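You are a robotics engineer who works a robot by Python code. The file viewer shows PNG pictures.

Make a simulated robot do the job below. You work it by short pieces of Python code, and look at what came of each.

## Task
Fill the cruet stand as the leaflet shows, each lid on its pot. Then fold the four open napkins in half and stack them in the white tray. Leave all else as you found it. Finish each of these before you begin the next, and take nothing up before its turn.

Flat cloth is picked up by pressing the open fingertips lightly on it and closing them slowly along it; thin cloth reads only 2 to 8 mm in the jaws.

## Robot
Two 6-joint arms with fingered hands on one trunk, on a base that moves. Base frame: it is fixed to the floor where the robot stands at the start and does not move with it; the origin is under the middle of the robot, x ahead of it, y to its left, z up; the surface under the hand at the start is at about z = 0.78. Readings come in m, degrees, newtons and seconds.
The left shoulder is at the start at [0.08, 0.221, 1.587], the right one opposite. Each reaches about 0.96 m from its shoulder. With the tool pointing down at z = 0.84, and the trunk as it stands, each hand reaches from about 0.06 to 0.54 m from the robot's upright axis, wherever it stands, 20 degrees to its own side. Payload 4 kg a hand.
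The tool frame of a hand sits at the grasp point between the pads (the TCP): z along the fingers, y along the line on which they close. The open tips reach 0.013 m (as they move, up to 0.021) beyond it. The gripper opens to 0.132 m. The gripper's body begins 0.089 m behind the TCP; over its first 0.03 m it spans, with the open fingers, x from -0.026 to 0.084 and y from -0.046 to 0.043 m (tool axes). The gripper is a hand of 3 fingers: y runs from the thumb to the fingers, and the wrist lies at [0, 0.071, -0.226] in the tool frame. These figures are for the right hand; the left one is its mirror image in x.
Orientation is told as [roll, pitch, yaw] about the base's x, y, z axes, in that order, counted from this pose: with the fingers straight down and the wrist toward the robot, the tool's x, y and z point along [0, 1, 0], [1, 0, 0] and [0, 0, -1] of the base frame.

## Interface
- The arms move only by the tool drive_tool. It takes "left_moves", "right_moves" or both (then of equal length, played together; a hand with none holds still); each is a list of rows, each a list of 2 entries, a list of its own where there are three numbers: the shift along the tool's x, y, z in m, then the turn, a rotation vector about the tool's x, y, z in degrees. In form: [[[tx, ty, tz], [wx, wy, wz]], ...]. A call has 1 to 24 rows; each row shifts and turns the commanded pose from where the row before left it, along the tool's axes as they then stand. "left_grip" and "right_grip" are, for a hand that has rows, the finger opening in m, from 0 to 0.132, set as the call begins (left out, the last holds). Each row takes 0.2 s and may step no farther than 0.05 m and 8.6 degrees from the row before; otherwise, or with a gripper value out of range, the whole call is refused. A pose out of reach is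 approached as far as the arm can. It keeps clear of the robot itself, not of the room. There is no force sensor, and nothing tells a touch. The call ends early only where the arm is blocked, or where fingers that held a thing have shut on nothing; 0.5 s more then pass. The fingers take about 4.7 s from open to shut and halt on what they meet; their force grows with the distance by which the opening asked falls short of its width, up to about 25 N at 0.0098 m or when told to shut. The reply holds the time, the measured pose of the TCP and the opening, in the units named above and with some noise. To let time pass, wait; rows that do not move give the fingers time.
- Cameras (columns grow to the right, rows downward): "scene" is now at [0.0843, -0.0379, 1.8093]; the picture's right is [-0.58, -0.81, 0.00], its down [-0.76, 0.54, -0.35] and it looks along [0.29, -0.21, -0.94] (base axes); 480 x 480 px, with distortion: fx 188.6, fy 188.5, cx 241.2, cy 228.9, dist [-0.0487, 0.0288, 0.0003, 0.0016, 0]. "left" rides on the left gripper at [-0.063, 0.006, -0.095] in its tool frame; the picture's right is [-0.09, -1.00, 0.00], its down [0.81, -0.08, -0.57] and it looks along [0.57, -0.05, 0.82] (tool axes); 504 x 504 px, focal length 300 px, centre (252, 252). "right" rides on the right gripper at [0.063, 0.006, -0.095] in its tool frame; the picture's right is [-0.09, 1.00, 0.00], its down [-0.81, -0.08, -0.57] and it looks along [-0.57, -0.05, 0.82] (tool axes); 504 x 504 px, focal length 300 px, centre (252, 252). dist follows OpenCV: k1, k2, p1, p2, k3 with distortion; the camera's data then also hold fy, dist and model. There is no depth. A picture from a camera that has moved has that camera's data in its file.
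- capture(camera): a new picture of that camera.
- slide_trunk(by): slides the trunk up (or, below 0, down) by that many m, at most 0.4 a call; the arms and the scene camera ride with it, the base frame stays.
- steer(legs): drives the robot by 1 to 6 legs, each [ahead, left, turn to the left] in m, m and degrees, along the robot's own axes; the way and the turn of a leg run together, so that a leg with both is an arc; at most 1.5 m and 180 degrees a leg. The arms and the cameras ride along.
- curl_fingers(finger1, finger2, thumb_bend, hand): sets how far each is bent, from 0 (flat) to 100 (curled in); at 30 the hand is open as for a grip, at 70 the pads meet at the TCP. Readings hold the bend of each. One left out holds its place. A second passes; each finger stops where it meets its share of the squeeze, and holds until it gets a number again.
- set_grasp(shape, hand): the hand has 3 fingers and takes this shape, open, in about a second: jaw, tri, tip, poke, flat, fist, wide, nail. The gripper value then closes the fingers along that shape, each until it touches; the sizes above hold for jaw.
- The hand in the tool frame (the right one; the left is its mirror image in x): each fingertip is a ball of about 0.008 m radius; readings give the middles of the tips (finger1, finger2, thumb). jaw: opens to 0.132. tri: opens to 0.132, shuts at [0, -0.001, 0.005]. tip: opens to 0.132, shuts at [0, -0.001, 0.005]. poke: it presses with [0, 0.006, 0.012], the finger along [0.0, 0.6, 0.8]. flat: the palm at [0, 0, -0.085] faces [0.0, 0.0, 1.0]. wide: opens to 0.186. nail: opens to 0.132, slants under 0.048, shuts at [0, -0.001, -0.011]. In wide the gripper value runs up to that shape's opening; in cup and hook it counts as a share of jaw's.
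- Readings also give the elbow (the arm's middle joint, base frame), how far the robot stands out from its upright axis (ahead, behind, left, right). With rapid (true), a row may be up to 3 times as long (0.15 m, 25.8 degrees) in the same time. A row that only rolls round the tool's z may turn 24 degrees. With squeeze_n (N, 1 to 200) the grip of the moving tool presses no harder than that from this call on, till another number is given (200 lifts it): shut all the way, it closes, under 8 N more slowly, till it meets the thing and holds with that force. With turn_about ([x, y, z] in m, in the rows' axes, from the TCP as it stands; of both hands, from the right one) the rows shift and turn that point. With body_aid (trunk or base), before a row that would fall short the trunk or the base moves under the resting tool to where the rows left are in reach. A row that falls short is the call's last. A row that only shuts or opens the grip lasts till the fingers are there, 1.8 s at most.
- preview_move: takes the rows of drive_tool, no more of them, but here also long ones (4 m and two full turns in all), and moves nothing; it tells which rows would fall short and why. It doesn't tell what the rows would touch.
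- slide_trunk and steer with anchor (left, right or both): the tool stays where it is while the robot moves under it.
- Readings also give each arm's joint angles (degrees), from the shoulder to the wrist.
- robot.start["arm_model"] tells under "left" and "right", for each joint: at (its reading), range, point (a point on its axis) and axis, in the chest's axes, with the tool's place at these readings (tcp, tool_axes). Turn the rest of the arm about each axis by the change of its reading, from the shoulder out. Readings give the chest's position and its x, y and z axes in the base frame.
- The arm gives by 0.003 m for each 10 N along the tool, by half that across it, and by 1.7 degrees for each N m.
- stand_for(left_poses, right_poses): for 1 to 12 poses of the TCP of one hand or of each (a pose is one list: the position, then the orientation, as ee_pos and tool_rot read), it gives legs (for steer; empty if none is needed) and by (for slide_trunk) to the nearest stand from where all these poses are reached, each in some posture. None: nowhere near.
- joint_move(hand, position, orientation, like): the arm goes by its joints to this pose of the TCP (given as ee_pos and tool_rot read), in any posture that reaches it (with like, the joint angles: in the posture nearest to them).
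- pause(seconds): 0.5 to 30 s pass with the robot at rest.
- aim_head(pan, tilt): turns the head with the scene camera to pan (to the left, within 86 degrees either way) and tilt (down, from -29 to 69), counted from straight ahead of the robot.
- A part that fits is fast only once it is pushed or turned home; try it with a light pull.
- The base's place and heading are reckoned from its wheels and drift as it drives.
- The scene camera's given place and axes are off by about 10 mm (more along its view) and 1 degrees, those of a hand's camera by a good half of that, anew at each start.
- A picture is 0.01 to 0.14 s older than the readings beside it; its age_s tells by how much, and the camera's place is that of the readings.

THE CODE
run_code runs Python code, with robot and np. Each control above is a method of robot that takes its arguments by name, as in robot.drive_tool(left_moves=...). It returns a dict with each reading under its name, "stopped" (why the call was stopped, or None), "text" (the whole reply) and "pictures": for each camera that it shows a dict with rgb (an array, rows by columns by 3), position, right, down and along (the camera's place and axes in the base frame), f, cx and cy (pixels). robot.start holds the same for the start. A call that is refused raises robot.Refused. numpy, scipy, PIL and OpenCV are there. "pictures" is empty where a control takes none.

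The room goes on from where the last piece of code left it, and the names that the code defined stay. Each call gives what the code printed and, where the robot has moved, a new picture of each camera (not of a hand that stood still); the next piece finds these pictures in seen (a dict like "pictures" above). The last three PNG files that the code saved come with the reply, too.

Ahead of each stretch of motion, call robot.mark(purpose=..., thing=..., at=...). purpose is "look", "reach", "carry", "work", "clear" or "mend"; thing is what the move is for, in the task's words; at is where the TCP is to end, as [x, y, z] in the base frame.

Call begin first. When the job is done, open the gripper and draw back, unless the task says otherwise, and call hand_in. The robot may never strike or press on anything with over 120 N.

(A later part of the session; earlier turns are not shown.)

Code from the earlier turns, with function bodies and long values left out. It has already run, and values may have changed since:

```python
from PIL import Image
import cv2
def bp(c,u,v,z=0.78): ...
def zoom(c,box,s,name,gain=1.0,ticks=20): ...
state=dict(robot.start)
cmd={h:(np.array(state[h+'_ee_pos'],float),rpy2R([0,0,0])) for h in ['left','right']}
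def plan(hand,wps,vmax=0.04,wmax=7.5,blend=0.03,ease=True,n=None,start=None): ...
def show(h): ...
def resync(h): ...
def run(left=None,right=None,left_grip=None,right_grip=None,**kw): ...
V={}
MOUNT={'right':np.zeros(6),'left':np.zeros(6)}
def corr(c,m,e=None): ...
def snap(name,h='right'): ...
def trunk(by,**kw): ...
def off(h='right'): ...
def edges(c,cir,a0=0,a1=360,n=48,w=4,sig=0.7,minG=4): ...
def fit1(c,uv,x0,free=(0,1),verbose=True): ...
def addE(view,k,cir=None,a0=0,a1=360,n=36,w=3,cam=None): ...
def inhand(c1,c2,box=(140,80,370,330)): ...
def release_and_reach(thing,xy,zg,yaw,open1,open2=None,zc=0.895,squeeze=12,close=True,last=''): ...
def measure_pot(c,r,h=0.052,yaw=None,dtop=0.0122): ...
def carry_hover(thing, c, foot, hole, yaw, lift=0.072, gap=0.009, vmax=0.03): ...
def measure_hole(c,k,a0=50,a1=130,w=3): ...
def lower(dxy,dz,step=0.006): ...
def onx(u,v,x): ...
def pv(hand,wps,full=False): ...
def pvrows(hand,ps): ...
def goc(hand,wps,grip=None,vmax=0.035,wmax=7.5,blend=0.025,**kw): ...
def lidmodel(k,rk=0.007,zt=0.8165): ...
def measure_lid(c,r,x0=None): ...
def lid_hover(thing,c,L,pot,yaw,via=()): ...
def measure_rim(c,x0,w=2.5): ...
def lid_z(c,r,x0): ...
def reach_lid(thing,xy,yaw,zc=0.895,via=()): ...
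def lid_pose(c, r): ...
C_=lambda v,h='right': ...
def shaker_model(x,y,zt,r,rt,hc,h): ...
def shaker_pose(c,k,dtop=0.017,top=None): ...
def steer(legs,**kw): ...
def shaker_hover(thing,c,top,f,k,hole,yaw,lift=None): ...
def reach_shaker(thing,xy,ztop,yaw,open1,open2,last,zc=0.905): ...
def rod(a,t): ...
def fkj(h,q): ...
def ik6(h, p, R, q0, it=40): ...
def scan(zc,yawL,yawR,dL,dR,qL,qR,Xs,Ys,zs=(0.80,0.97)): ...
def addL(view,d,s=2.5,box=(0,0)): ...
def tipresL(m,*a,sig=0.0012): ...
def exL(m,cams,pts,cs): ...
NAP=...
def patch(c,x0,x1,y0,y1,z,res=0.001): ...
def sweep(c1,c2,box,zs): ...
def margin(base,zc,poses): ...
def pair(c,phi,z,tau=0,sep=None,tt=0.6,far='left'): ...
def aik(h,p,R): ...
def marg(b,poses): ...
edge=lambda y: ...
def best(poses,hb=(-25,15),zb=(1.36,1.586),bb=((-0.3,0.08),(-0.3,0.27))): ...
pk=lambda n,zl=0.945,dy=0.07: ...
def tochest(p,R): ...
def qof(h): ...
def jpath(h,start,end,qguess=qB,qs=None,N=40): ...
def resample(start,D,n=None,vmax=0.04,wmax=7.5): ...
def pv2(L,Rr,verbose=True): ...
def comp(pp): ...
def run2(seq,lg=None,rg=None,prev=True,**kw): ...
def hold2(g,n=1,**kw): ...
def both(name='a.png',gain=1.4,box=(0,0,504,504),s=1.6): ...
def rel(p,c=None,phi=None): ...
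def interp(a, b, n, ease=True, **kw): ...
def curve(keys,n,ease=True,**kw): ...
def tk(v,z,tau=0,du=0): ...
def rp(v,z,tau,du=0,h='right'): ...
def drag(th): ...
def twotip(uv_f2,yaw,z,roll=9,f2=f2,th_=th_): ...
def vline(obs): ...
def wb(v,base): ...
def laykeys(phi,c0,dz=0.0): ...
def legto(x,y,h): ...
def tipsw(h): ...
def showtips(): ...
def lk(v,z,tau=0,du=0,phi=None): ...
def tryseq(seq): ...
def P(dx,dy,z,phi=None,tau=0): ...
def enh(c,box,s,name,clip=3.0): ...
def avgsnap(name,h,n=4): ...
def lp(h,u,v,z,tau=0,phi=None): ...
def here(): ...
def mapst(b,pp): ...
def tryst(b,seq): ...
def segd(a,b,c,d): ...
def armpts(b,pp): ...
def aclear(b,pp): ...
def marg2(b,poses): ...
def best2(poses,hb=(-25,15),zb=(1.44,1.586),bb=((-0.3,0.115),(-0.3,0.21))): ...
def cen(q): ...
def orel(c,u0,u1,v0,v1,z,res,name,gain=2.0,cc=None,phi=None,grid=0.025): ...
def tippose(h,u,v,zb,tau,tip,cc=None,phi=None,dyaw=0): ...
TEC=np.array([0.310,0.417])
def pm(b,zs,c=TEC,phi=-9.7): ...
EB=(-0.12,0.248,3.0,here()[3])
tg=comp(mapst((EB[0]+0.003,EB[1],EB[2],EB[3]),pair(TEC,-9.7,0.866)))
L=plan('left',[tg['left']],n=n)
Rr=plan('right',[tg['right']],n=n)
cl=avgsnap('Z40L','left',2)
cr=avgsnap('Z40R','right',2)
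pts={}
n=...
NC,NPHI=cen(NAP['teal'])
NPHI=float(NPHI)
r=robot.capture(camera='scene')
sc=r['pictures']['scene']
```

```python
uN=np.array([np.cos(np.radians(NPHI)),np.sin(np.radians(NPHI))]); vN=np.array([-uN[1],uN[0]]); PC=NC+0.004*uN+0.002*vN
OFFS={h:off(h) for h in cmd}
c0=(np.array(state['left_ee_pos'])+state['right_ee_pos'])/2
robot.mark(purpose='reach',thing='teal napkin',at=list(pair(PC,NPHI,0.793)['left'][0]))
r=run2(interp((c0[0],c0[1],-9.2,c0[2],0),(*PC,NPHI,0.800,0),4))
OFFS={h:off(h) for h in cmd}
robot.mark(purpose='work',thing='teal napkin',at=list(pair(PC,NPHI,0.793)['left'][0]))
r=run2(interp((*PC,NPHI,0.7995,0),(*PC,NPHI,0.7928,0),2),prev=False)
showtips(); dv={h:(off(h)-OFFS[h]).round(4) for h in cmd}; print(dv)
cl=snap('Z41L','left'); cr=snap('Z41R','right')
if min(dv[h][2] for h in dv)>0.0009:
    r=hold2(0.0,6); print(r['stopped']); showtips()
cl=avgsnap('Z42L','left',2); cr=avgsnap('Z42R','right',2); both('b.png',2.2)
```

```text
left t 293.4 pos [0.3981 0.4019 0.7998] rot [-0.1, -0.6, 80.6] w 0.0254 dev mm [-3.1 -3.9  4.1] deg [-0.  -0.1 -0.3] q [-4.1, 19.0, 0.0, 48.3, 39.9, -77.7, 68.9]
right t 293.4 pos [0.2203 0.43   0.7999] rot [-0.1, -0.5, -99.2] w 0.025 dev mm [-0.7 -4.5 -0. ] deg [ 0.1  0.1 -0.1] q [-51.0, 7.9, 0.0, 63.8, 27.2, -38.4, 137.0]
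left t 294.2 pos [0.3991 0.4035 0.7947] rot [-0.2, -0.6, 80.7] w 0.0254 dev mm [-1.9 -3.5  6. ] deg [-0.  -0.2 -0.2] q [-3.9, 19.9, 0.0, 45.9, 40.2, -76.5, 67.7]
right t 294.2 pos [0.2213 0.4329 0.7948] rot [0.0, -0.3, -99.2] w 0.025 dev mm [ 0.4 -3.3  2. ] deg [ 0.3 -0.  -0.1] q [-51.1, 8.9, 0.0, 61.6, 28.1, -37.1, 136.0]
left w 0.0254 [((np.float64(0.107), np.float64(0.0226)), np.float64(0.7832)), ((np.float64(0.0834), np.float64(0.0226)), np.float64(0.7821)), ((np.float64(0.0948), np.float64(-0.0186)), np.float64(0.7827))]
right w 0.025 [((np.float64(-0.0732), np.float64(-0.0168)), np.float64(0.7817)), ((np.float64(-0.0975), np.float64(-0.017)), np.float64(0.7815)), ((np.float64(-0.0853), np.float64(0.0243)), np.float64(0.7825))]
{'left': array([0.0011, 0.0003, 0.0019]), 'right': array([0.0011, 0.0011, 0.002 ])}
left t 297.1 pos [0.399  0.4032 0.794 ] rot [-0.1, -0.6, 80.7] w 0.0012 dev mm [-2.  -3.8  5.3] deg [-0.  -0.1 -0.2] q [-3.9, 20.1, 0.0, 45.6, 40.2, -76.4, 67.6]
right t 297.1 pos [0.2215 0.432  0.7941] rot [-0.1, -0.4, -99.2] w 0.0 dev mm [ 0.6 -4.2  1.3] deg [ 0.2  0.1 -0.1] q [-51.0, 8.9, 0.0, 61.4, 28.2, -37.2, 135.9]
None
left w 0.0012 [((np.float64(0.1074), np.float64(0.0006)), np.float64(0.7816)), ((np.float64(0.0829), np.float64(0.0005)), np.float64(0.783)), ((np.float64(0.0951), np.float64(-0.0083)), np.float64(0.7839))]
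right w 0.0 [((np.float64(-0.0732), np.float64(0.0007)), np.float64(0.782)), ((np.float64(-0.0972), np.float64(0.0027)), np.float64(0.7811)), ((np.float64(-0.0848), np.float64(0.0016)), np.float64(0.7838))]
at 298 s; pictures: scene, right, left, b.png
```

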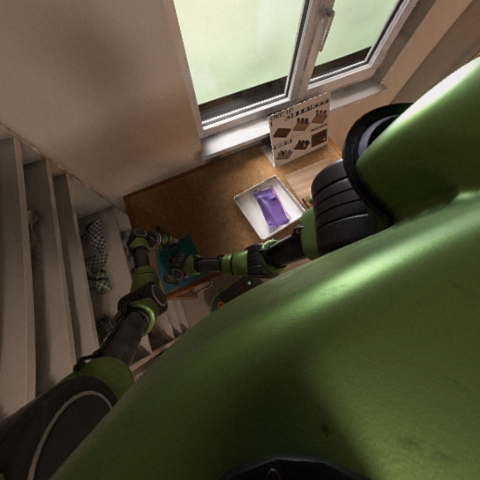

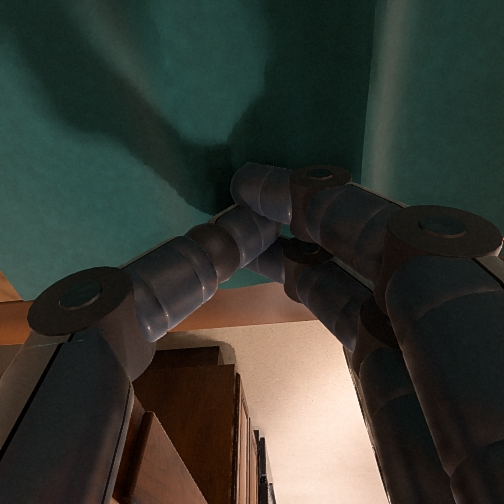

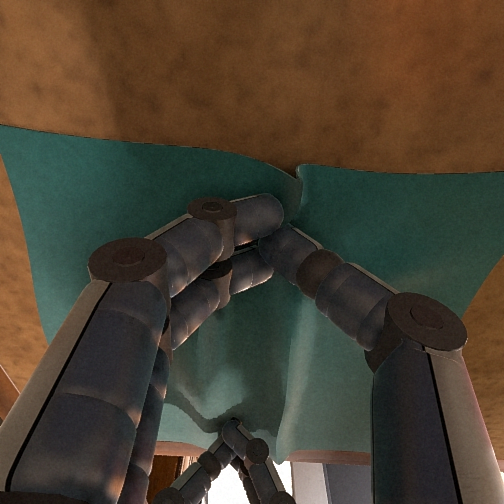

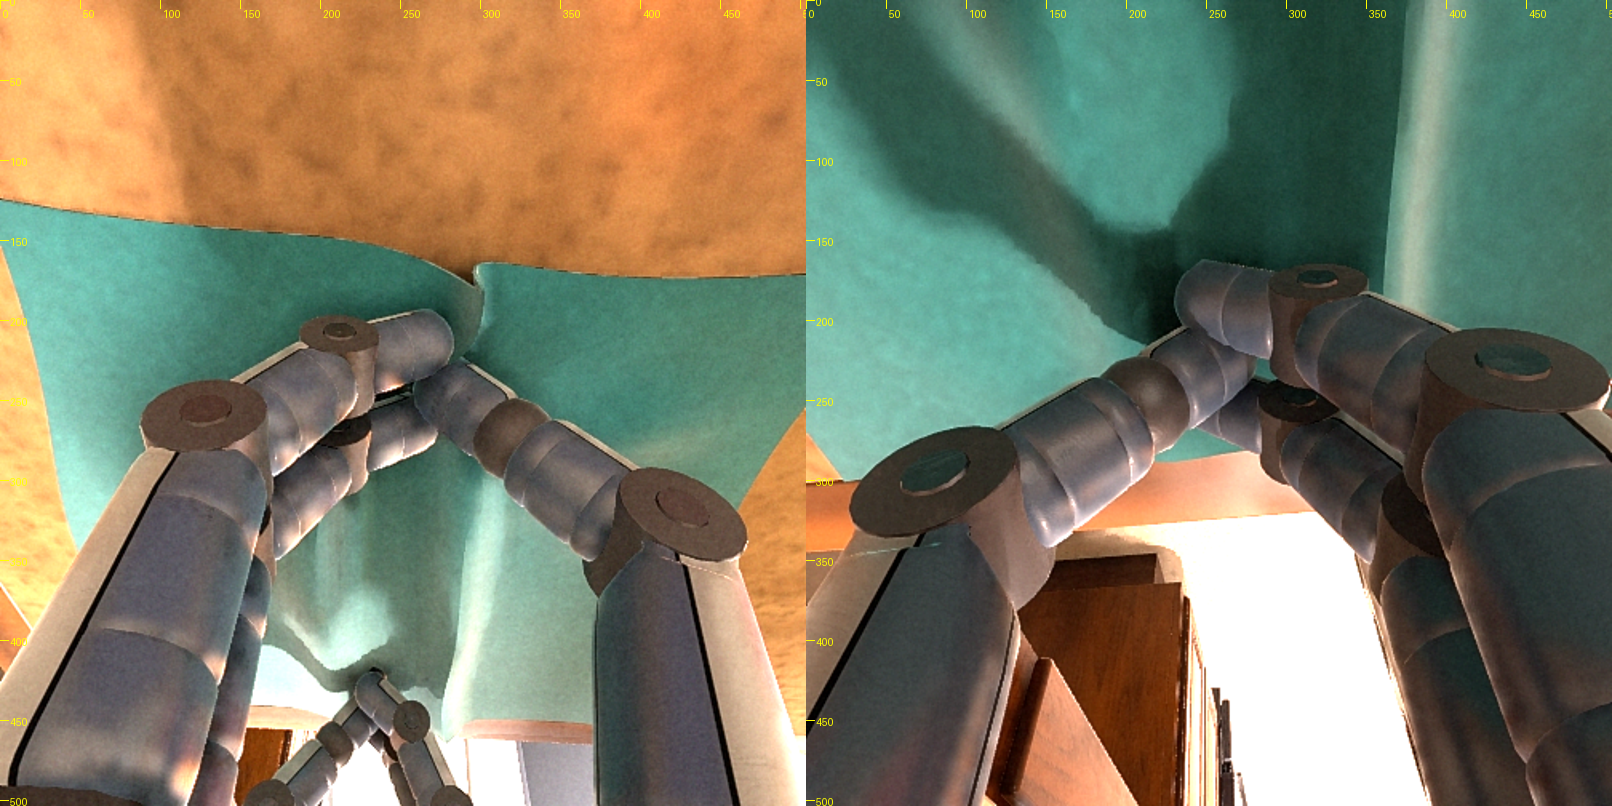

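```python
for n,c,u,v in [('Ledge',cl,1,155),('Ledge',cl,25,235),('Ledge',cl,46,340),('Redge',cl,503,255),('Redge',cl,464,315),('far',cl,1,124),('far',cl,503,171),('NLedge r',cr,1,272),('NL r',cr,24,299),('Redge r',cr,502,240),('near',cl,365,452),('near',cl,160,441)]:
    p=bp(c,u,v,0.7818); print(n,np.round(p,4),rel(p,NC))
for z in (0.79,0.80): print([rel(bp(cr,u,v,z),NC) for u,v in [(378,5),(365,170)]],[rel(bp(cl,u,v,z),NC) for u,v in [(298,300),(290,380),(280,460)]])
c41=V['Z41R']; ims=np.hstack([np.clip(c41['rgb']*2.4,0,255),np.clip(cr['rgb']*2.4,0,255)]).astype(np.uint8); Image.fromarray(ims).resize((1512,756),Image.BICUBIC).save('z2.png')
enh(cl,(140,140,400,490),3,'z.png',2.5)
print(V['Z41R']['tips'],V['Z42R']['tips'],V['Z41L']['tips'],V['Z42L']['tips'],sep='\n')
```

```text
Ledge [0.4361 0.4937 0.7818] [0.1173 0.0975]
Ledge [0.402  0.5026 0.7818] [0.0822 0.1008]
Ledge [0.3322 0.527  0.7818] [0.0094 0.1138]
Redge [0.3789 0.294  0.7818] [ 0.0926 -0.1088]
Redge [0.3405 0.298  0.7818] [ 0.054 -0.111]
far [0.4464 0.4878 0.7818] [0.1284 0.0932]
far [0.4184 0.3099 0.7818] [ 0.129  -0.0868]
NLedge r [0.2189 0.5424 0.7818] [-0.1049  0.111 ]
NL r [0.2031 0.5435 0.7818] [-0.1207  0.1096]
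Redge r [0.1838 0.3407 0.7818] [-0.1075 -0.0937]
near [0.1736 0.3237 0.7818] [-0.1149 -0.1121]
near [0.2009 0.4935 0.7818] [-0.1149  0.0599]
[array([-0.0307, -0.0311]), array([-0.0707, -0.0332])] [array([ 0.0637, -0.0212]), array([-0.0019, -0.0284]), array([-0.1176, -0.0394])]
[array([-0.0311, -0.0277]), array([-0.0667, -0.0296])] [array([ 0.0734, -0.0183]), array([ 0.0143, -0.0248]), array([-0.0899, -0.0347])]
[[ 0.012   0.0201  0.0052]
 [-0.0123  0.0203  0.0054]
 [-0.0002 -0.021   0.0042]]
[[ 0.0116  0.0017  0.0041]
 [-0.0124 -0.0003  0.005 ]
 [ 0.      0.0008  0.0023]]
[[-0.0118  0.0201  0.0038]
 [ 0.0118  0.02    0.0048]
 [ 0.0002 -0.0211  0.0038]]
[[-0.0124 -0.0016  0.0044]
 [ 0.0121 -0.0018  0.003 ]
 [-0.0001 -0.0105  0.002 ]]
at 298 s; pictures: z2.png, z.png
```

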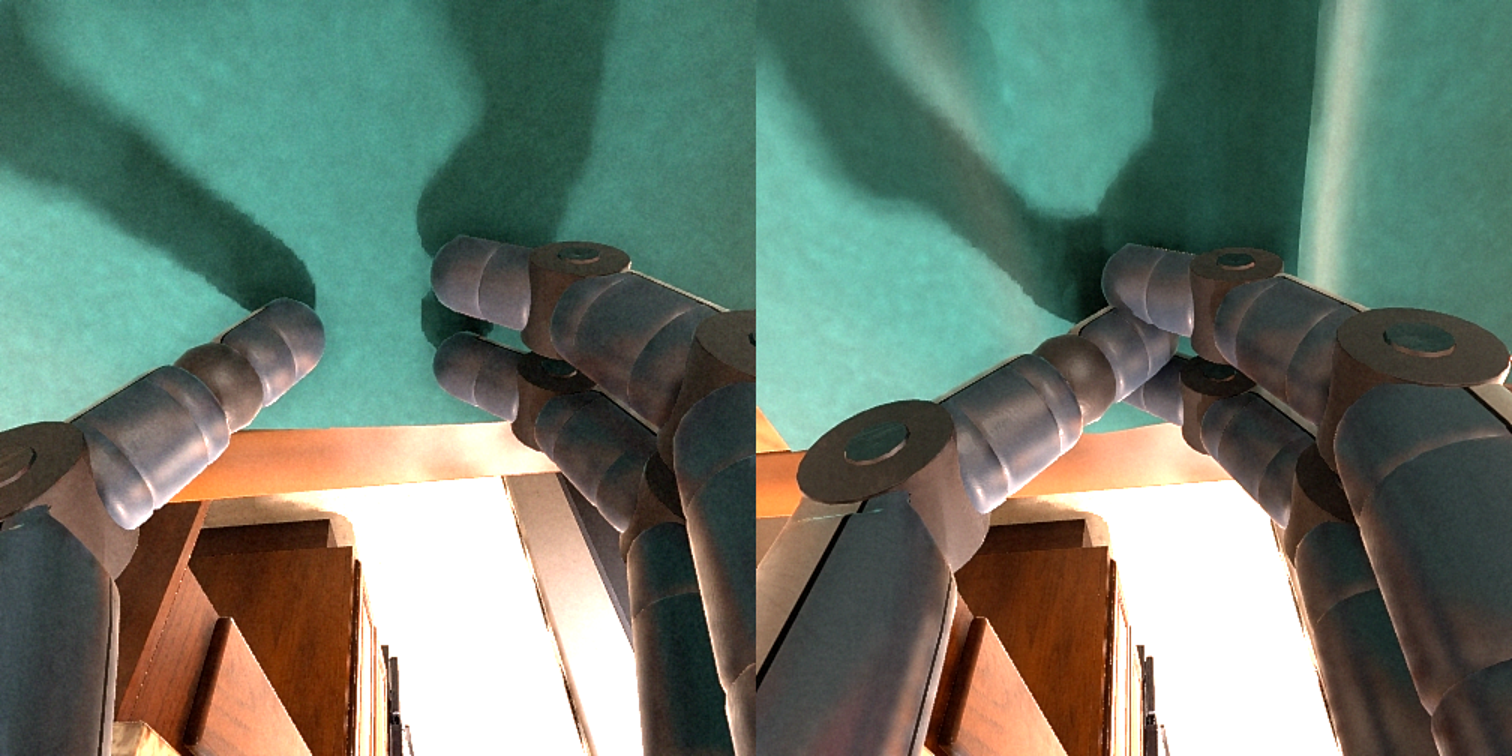

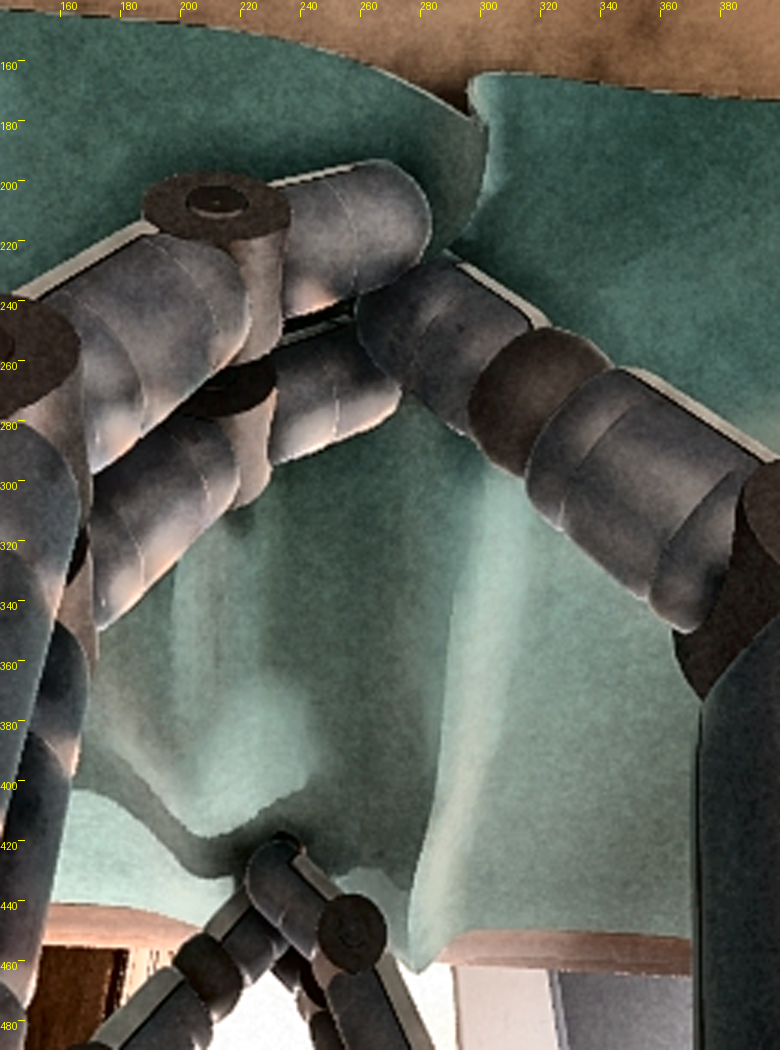

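```python
robot.mark(purpose='mend',thing='teal napkin',at=list(state['right_ee_pos']))
r=run(right=[cmd['right']]*5,right_grip=0.025); print(r['stopped']); showtips()
cl=avgsnap('Z43L','left',2); cr=avgsnap('Z43R','right',2); both('b.png',2.2)
```

```text
right t 300.8 pos [0.2212 0.4323 0.7943] rot [-0.1, -0.3, -99.2] w 0.0238 dev mm [ 0.3 -3.9  1.5] deg [ 0.3  0.1 -0.1] q [-51.1, 8.9, 0.0, 61.5, 28.1, -37.1, 136.0]
None
left w 0.0012 [((np.float64(0.1071), np.float64(0.0004)), np.float64(0.7815)), ((np.float64(0.0826), np.float64(0.0003)), np.float64(0.7829)), ((np.float64(0.0947), np.float64(-0.0085)), np.float64(0.7838))]
right w 0.0238 [((np.float64(-0.0727), np.float64(-0.0165)), np.float64(0.7807)), ((np.float64(-0.0975), np.float64(-0.0161)), np.float64(0.7806)), ((np.float64(-0.0849), np.float64(0.0215)), np.float64(0.7828))]
at 301 s; pictures: scene, right, b.png
```

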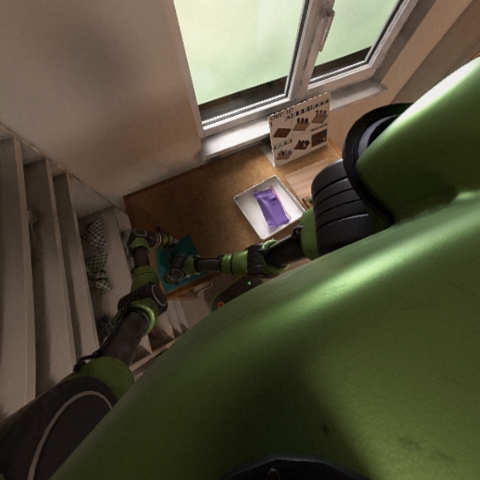

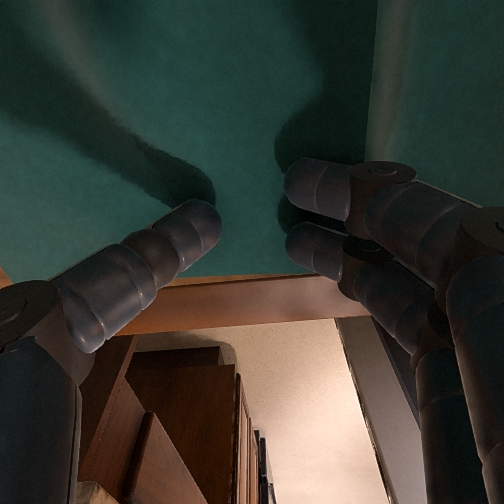

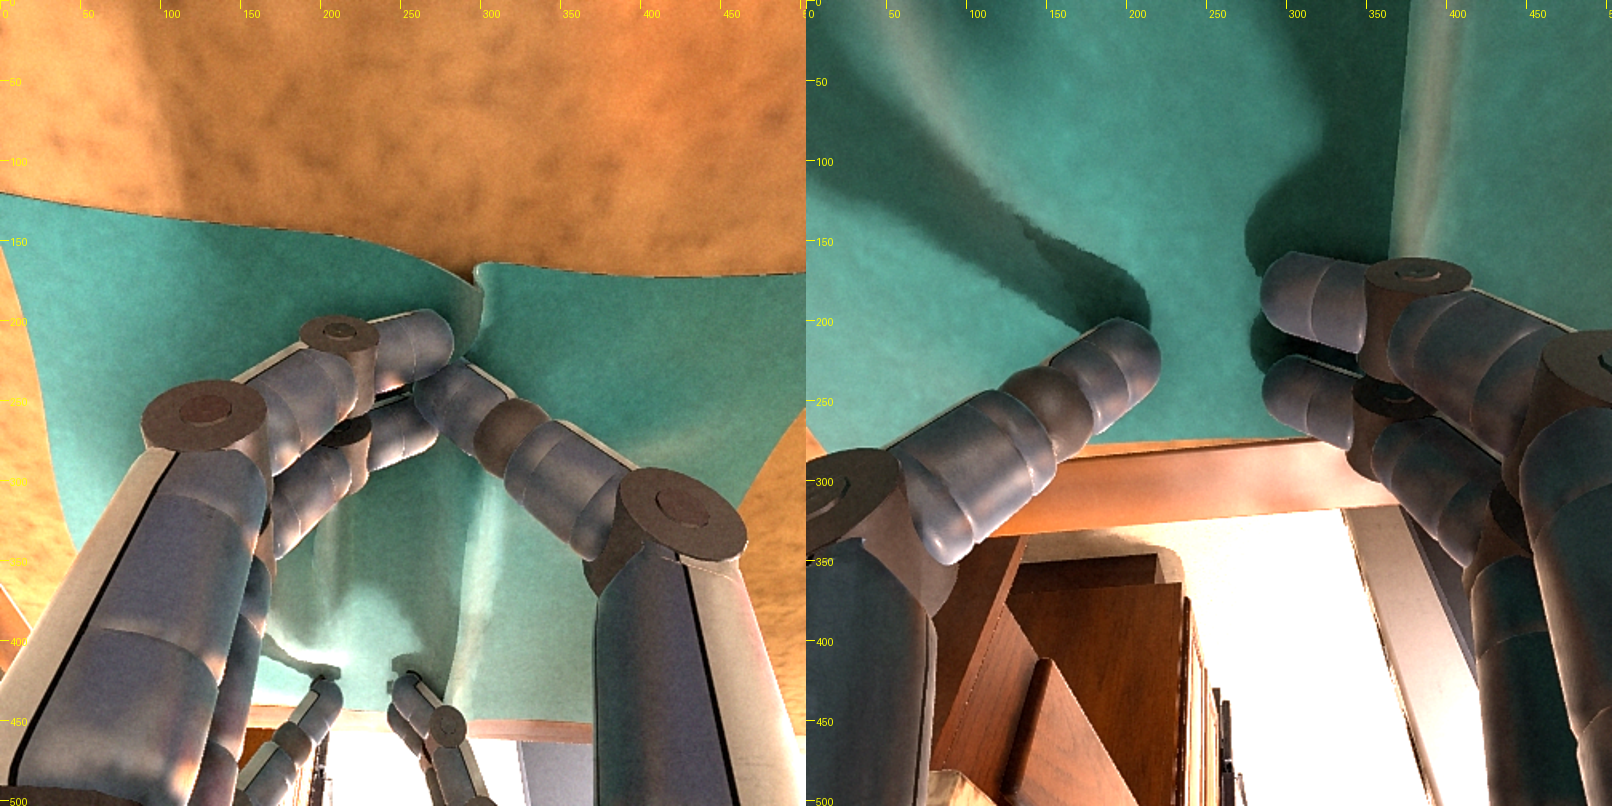

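```python
def orth(c,u0,u1,v0,v1,z=0.782,res=0.0003):
    return np.array(orel(c,u0,u1,v0,v1,z,res,'tmp.jpg',1.0,grid=10.0)).astype(np.float32).mean(2)
def hp(a): 
    l=np.log(a+4); return cv2.GaussianBlur(l,(0,0),1.5)-cv2.GaussianBlur(l,(0,0),8)
def track(ca,cb,pts,box=(-0.14,0.14,-0.14,0.14),half=0.009,sr=0.03):
    res=0.0003; a=hp(orth(ca,*box)); b=hp(orth(cb,*box)); hh=int(half/res); s=int(sr/res); su=int(0.01/res); out=[]
    for u,v in pts:
        i=int((box[1]-u)/res); j=int((box[3]-v)/res)
        T=a[i-hh:i+hh,j-hh:j+hh]; S=b[i-hh-su:i+hh+su,j-hh-s:j+hh+s]
        m=cv2.matchTemplate(S,T,cv2.TM_CCOEFF_NORMED); k=np.unravel_index(m.argmax(),m.shape)
        out.append((u,v,round(-(k[0]-su)*res*1000,1),round(-(k[1]-s)*res*1000,1),round(float(m.max()),2)))
    return out
cs={k:corr(V[k],MOUNT['right' if k[-1]=='R' else 'left']) for k in ('Z41R','Z42R','Z43R','Z41L','Z42L','Z43L')}
pts=[(-0.05,0.03),(-0.045,0.005),(-0.068,0.008),(-0.085,0.065),(-0.055,-0.062),(-0.075,0.09)]
print('close',track(cs['Z41R'],cs['Z42R'],pts))
print('reopen',track(cs['Z42R'],cs['Z43R'],pts))
print('total',track(cs['Z41R'],cs['Z43R'],pts))
ims=[np.array(orel(cs[k],-0.15,-0.02,-0.14,0.14,0.782,0.0003,'tmp.jpg',2.4)) for k in ('Z41R','Z42R','Z43R')]
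Image.fromarray(np.vstack(ims)).save('o.png')
```

```text
close [(-0.05, 0.03, np.float64(2.7), np.float64(-8.4), 0.83), (-0.045, 0.005, np.float64(5.4), np.float64(0.0), 0.4), (-0.068, 0.008, np.float64(-9.9), np.float64(-26.1), 0.29), (-0.085, 0.065, np.float64(-4.8), np.float64(-14.1), 0.91), (-0.055, -0.062, np.float64(5.4), np.float64(1.5), 0.99), (-0.075, 0.09, np.float64(5.1), np.float64(28.2), 1.0)]
reopen [(-0.05, 0.03, np.float64(3.3), np.float64(17.1), 0.81), (-0.045, 0.005, np.float64(-5.4), np.float64(-11.4), 0.79), (-0.068, 0.008, np.float64(-8.7), np.float64(7.5), 0.43), (-0.085, 0.065, np.float64(1.8), np.float64(0.9), 0.51), (-0.055, -0.062, np.float64(0.0), np.float64(0.3), 0.99), (-0.075, 0.09, np.float64(8.1), np.float64(26.4), 1.0)]
total [(-0.05, 0.03, np.float64(0.9), np.float64(4.5), 0.87), (-0.045, 0.005, np.float64(2.7), np.float64(0.0), 0.66), (-0.068, 0.008, np.float64(4.8), np.float64(0.0), 0.71), (-0.085, 0.065, np.float64(-0.3), np.float64(-2.1), 0.92), (-0.055, -0.062, np.float64(-7.2), np.float64(-3.0), 0.99), (-0.075, 0.09, np.float64(5.4), np.float64(28.2), 1.0)]
at 301 s; pictures: o.png
```

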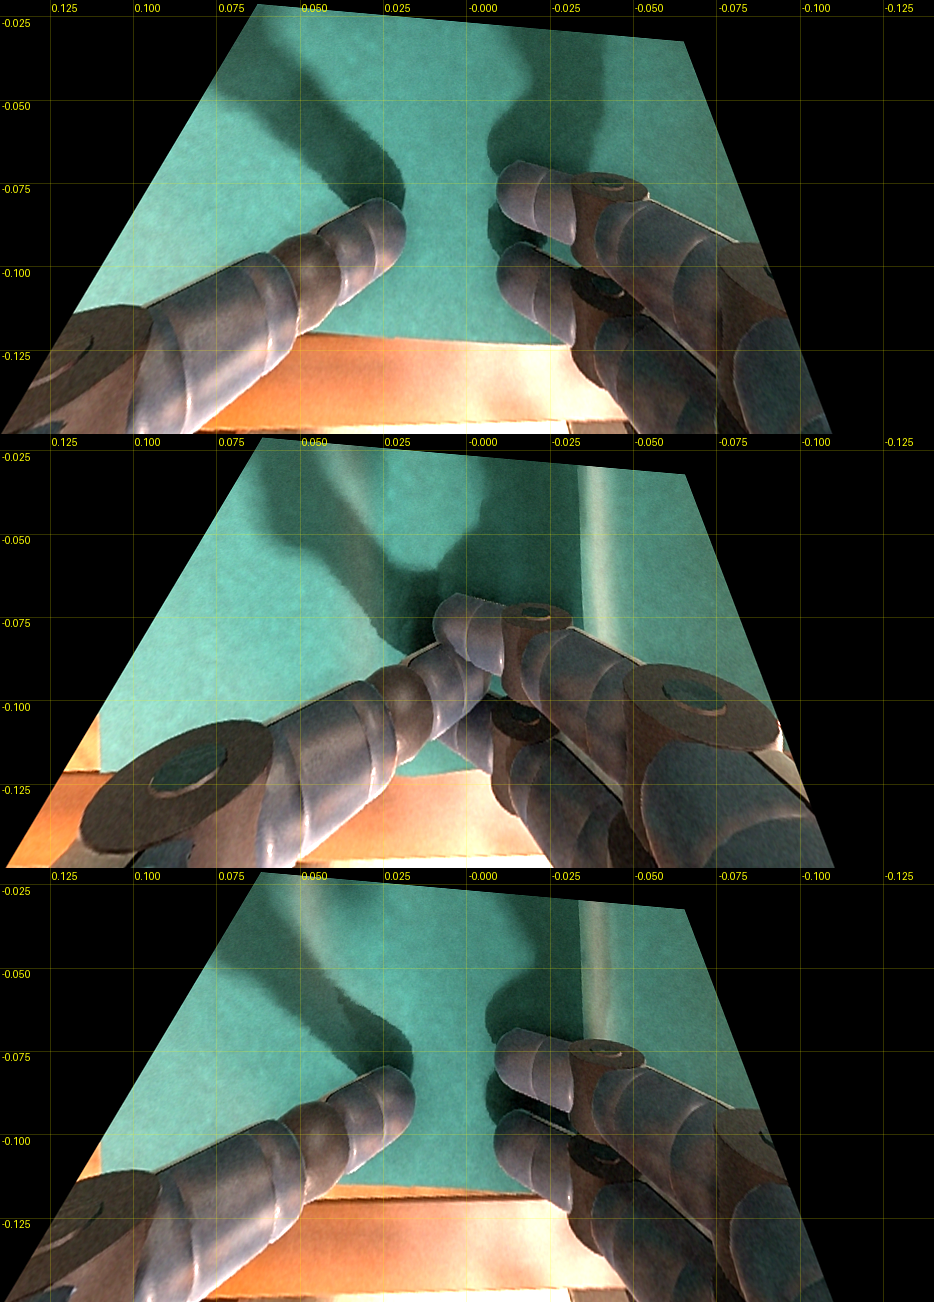

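```python
def hpose(h,u,v,z,tau=0,dyaw=0):
    c=NC+u*uN+v*vN; return comp(pair(c,NPHI+dyaw,z,tau,sep=0.0))[h]
OFFS['right']=OFFS['right']+np.array([0.0008,0.0008,0.0])
Rr=[hpose('right',-0.085,0.002,0.7985,0.5),hpose('right',-0.083,-0.007,0.7995,1.4),hpose('right',-0.082,-0.012,0.798,1.8),hpose('right',-0.082,-0.012,0.794,1.8),hpose('right',-0.082,-0.012,0.792,1.8)]
robot.mark(purpose='mend',thing='teal napkin',at=list(Rr[-1][0]))
r=run(right=Rr); print(r['stopped'],(off('right')-OFFS['right']).round(4)); showtips()
cr=avgsnap('Z44R','right',1); a=cr['rgb']
r=run(right=[cmd['right']]*3,right_grip=0.012); showtips()
cl=avgsnap('Z45L','left',1); cr=avgsnap('Z45R','right',1); both('b.png',2.2)
Image.fromarray(np.clip(np.hstack([a,cr['rgb']])*2.4,0,255).astype(np.uint8)).resize((1512,756),Image.BICUBIC).save('z2.png')
```

```text
right t 302.3 pos [0.2217 0.4168 0.7947] rot [-0.1, 1.0, -99.2] w 0.0254 dev mm [-0.2 -4.2  2.7] deg [-0.2  0.1 -0.1] q [-49.3, 6.1, 0.0, 64.8, 30.7, -37.5, 132.7]
None [-0.0003 -0.0005  0.0027]
left w 0.0012 [((np.float64(0.1069), np.float64(0.0002)), np.float64(0.7815)), ((np.float64(0.0824), np.float64(0.0001)), np.float64(0.7829)), ((np.float64(0.0946), np.float64(-0.0087)), np.float64(0.7838))]
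right w 0.0254 [((np.float64(-0.0693), np.float64(-0.0326)), np.float64(0.7821)), ((np.float64(-0.0941), np.float64(-0.0332)), np.float64(0.7811)), ((np.float64(-0.0818), np.float64(0.0088)), np.float64(0.7822))]
STOPPED: stopped in row 3 (right hand): the held thing left the tool; the commanded pose is now the measured one
t: 304.1
left_ee_pos: [0.3986, 0.4032, 0.794]
left_tool_rot: [-0.1, -0.5, 80.7]
left_gripper_width: 0.0012
left_shape: jaw
left_bend: [74.0, 74.0, 67.0]
left_fingertips: [[-0.0124, -0.0016, 0.0044], [0.0121, -0.0018, 0.003], [-0.0001, -0.0105, 0.002]]
left_joint angles: [-3.9, 20.0, 0.0, 45.6, 40.2, -76.5, 67.7]
left_elbow: [0.112, 0.474, 1.197]
right_ee_pos: [0.2227, 0.4182, 0.7948]
right_tool_rot: [0.0, 1.4, -99.2]
right_gripper_width: 0.0117
right_shape: jaw
right_bend: [67.0, 67.0, 66.0]
right_fingertips: [[0.0123, 0.0127, 0.005], [-0.0125, 0.013, 0.0051], [-0.0003, -0.0154, 0.0042]]
right_joint angles: [-49.2, 6.0, 0.0, 64.8, 31.3, -37.1, 132.1]
right_elbow: [0.02, 0.096, 1.167]
right joints allow a turn about the tool's z of: [20.0, -90.0]
trunk travel left (down, up): [-0.789, 0.051]
robot x, y, heading: [-0.1182, 0.2494, 3.4]
stands out: [0.62, 0.29, 0.3, 0.32]
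chest position: [-0.1172, 0.2516, 1.5362]
chest axes: [[0.9984, 0.0568, -0.0016], [-0.0568, 0.9984, -0.0006], [0.0016, 0.0007, 1.0]]
head pan, tilt: [-35.5, 69.1]
stopped in row 3 (right hand): the held thing left the tool; the commanded pose is now the measured one
right t 304.1 pos [0.2227 0.4182 0.7948] rot [0.0, 1.4, -99.2] w 0.0117 dev mm [ 0.8 -2.8  2.8] deg [ 0.2 -0.  -0.1] q [-49.2, 6.0, 0.0, 64.8, 31.3, -37.1, 132.1]
left w 0.0012 [((np.float64(0.107), np.float64(0.0005)), np.float64(0.7816)), ((np.float64(0.0825), np.float64(0.0004)), np.float64(0.783)), ((np.float64(0.0947), np.float64(-0.0084)), np.float64(0.7839))]
right w 0.0117 [((np.float64(-0.0691), np.float64(-0.0236)), np.float64(0.7815)), ((np.float64(-0.0939), np.float64(-0.0238)), np.float64(0.7814)), ((np.float64(-0.0817), np.float64(0.0045)), np.float64(0.783))]
at 304 s; pictures: scene, right, b.png, z2.png
```

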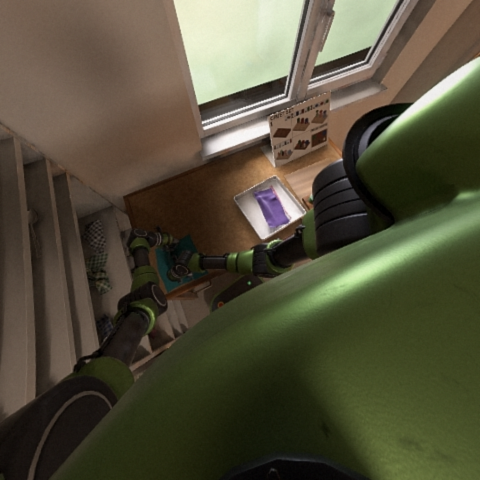

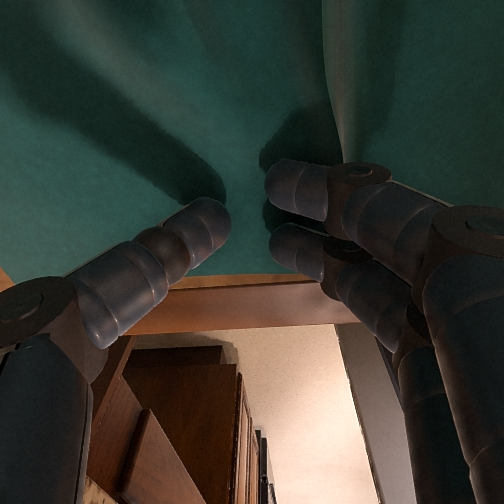

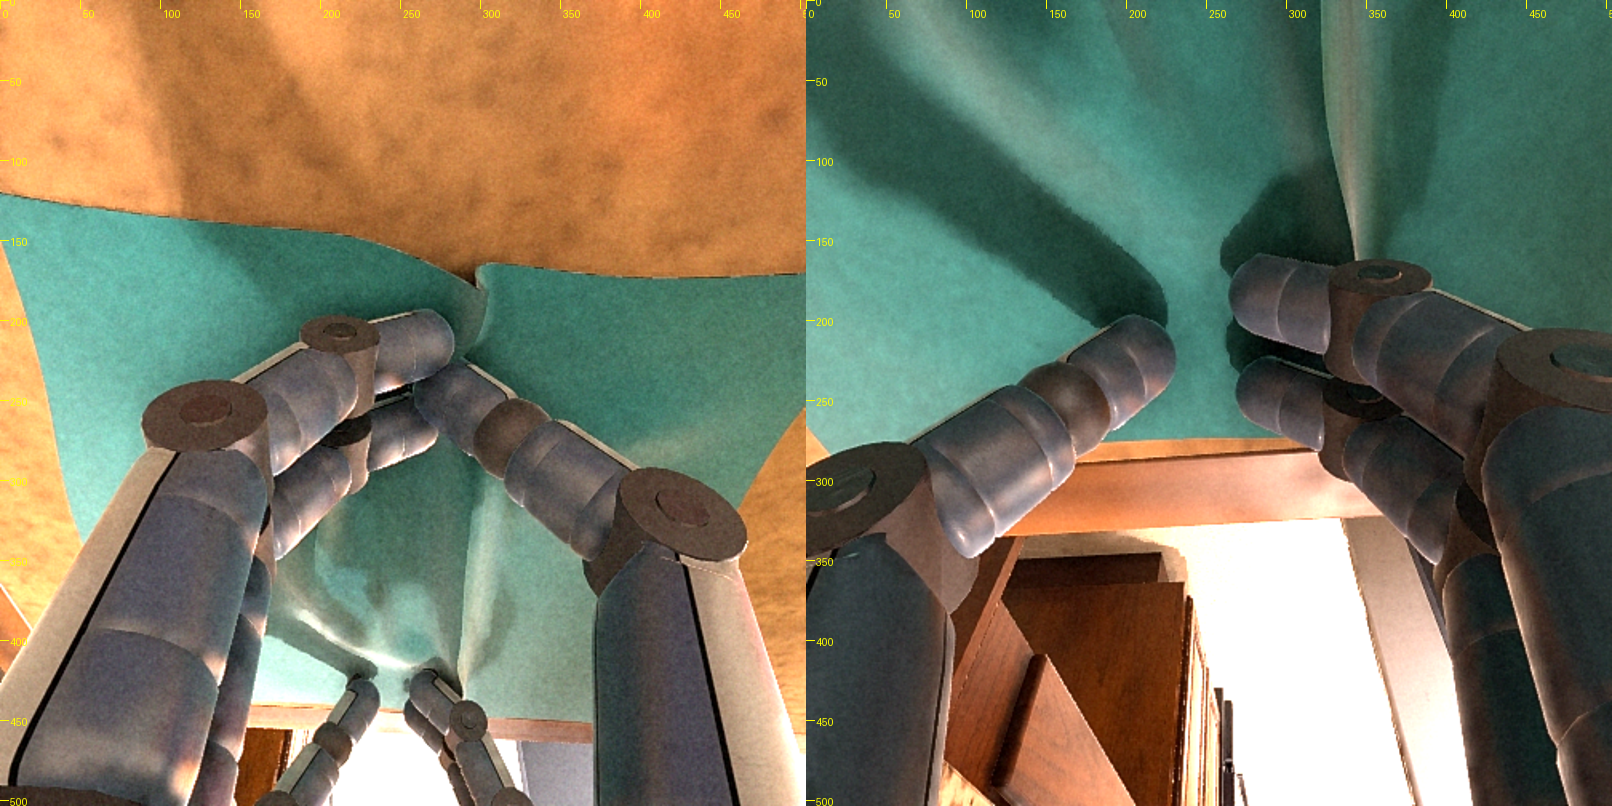

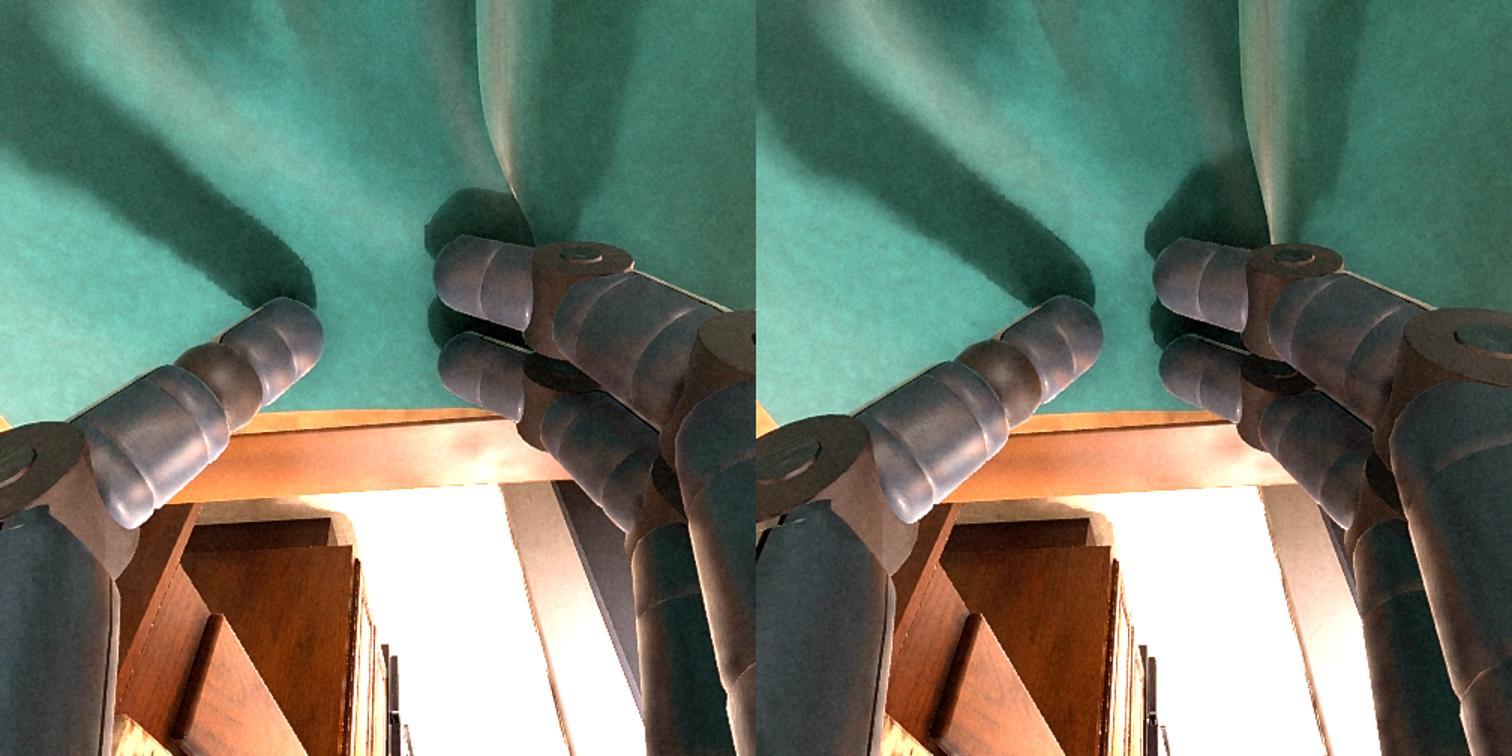

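```python
resync('right'); cmd['right']=(cmd['right'][0]-OFFS['right']*np.array([1,1,0]),cmd['right'][1]); show('right')
cl=avgsnap('Z45L','left',3); cr=avgsnap('Z45R','right',3)
r=robot.capture(camera='scene'); sc=r['pictures']['scene']
ims=[robot.capture(camera='scene')['pictures']['scene']['rgb'].astype(float) for i in range(4)]
sc=dict(sc); sc['rgb']=np.mean(ims,0).astype(np.uint8)
a=np.array(orel(cl,-0.16,0.16,-0.16,0.16,0.782,0.0004,'tmp.jpg',2.2)); b=np.array(orel(sc,-0.18,0.14,-0.16,0.16,0.782,0.0004,'tmp.jpg',2.6))
Image.fromarray(np.hstack([a,b[:a.shape[0]]])).save('o.png')
orel(cr,-0.15,-0.02,-0.14,0.14,0.782,0.00025,'o2.png',2.4)
```

```text
right t 304.1 pos [0.2227 0.4182 0.7948] rot [0.0, 1.4, -99.2] w 0.0117 dev mm [ 0.1 -3.7  0. ] deg [0. 0. 0.] q [-49.2, 6.0, 0.0, 64.8, 31.3, -37.1, 132.1]
at 304 s; pictures: o.png, o2.png
```

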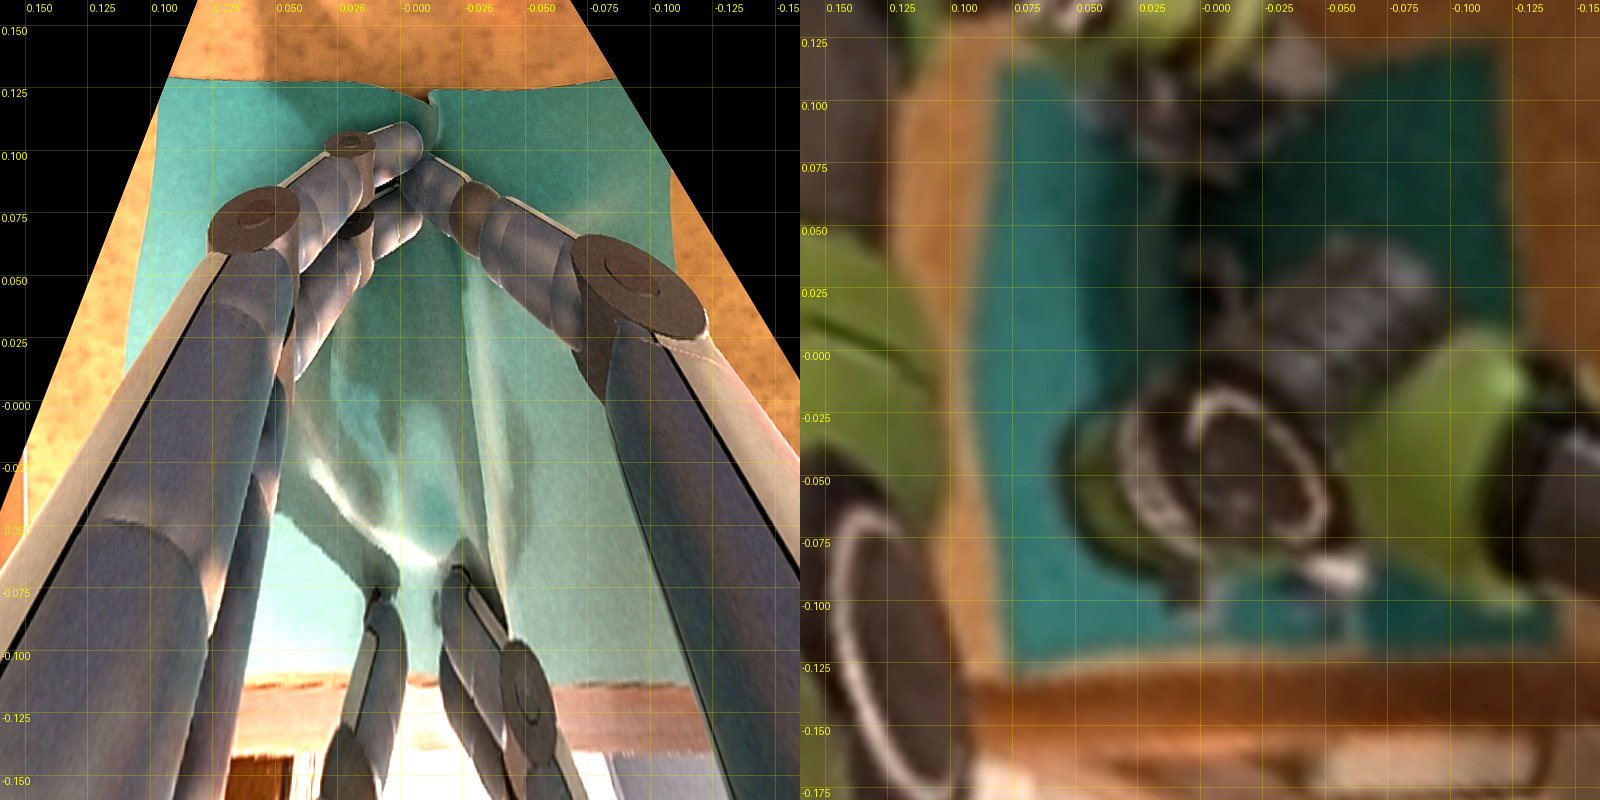

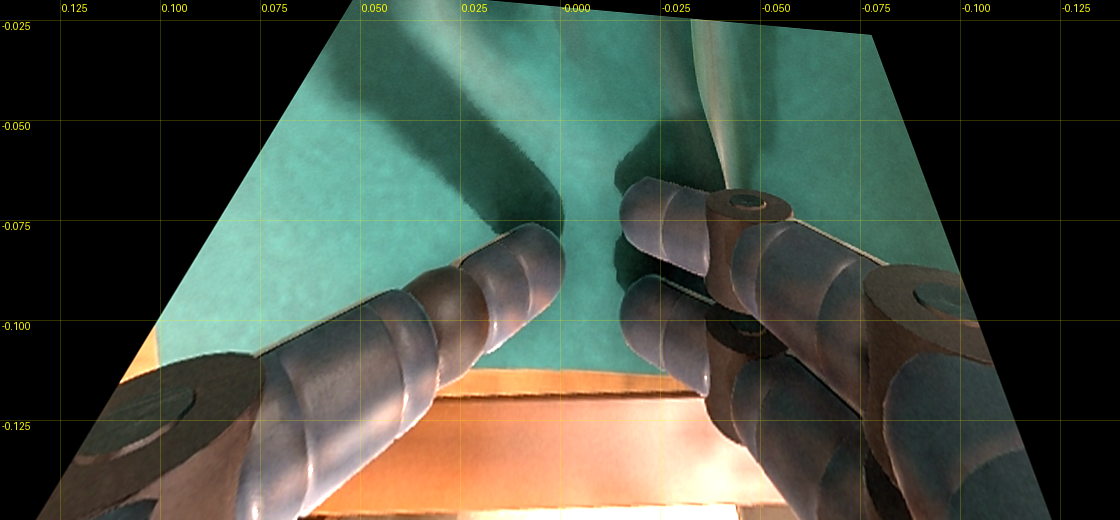

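```python
OFFS['right']=np.array([0.0003,-0.0035,0.0])
Rr=plan('right',[hpose('right',-0.082,-0.012,0.816,1.0),hpose('right',-0.082,-0.041,0.817,0.5),hpose('right',-0.082,-0.0415,0.7985,0.5)],vmax=0.014,blend=0.008)
print(len(Rr)); assert pv2([cmd['left']]*len(Rr),Rr)
robot.mark(purpose='mend',thing='teal napkin',at=list(Rr[-1][0]))
r=run(right=Rr,right_grip=0.026); print(r['stopped']); showtips()
cl=avgsnap('Z46L','left',2); cr=avgsnap('Z46R','right',2); both('b.png',2.2)
orel(cr,-0.15,-0.02,-0.17,0.11,0.782,0.00025,'o2.png',2.4)
```

```text
6
right t 305.8 pos [0.2164 0.3871 0.7977] rot [-0.1, 0.1, -99.1] w 0.0261 dev mm [-0.6 -4.6 -0.8] deg [0.2 0.1 0. ] q [-47.4, 1.7, 0.0, 70.8, 30.0, -40.4, 132.3]
None
left w 0.0012 [((np.float64(0.1072), np.float64(0.0004)), np.float64(0.7817)), ((np.float64(0.0827), np.float64(0.0002)), np.float64(0.7831)), ((np.float64(0.0948), np.float64(-0.0085)), np.float64(0.784))]
right w 0.0261 [((np.float64(-0.0711), np.float64(-0.063)), np.float64(0.7847)), ((np.float64(-0.0945), np.float64(-0.0636)), np.float64(0.7847)), ((np.float64(-0.0825), np.float64(-0.0199)), np.float64(0.7857))]
at 306 s; pictures: scene, right, b.png, o2.png
```

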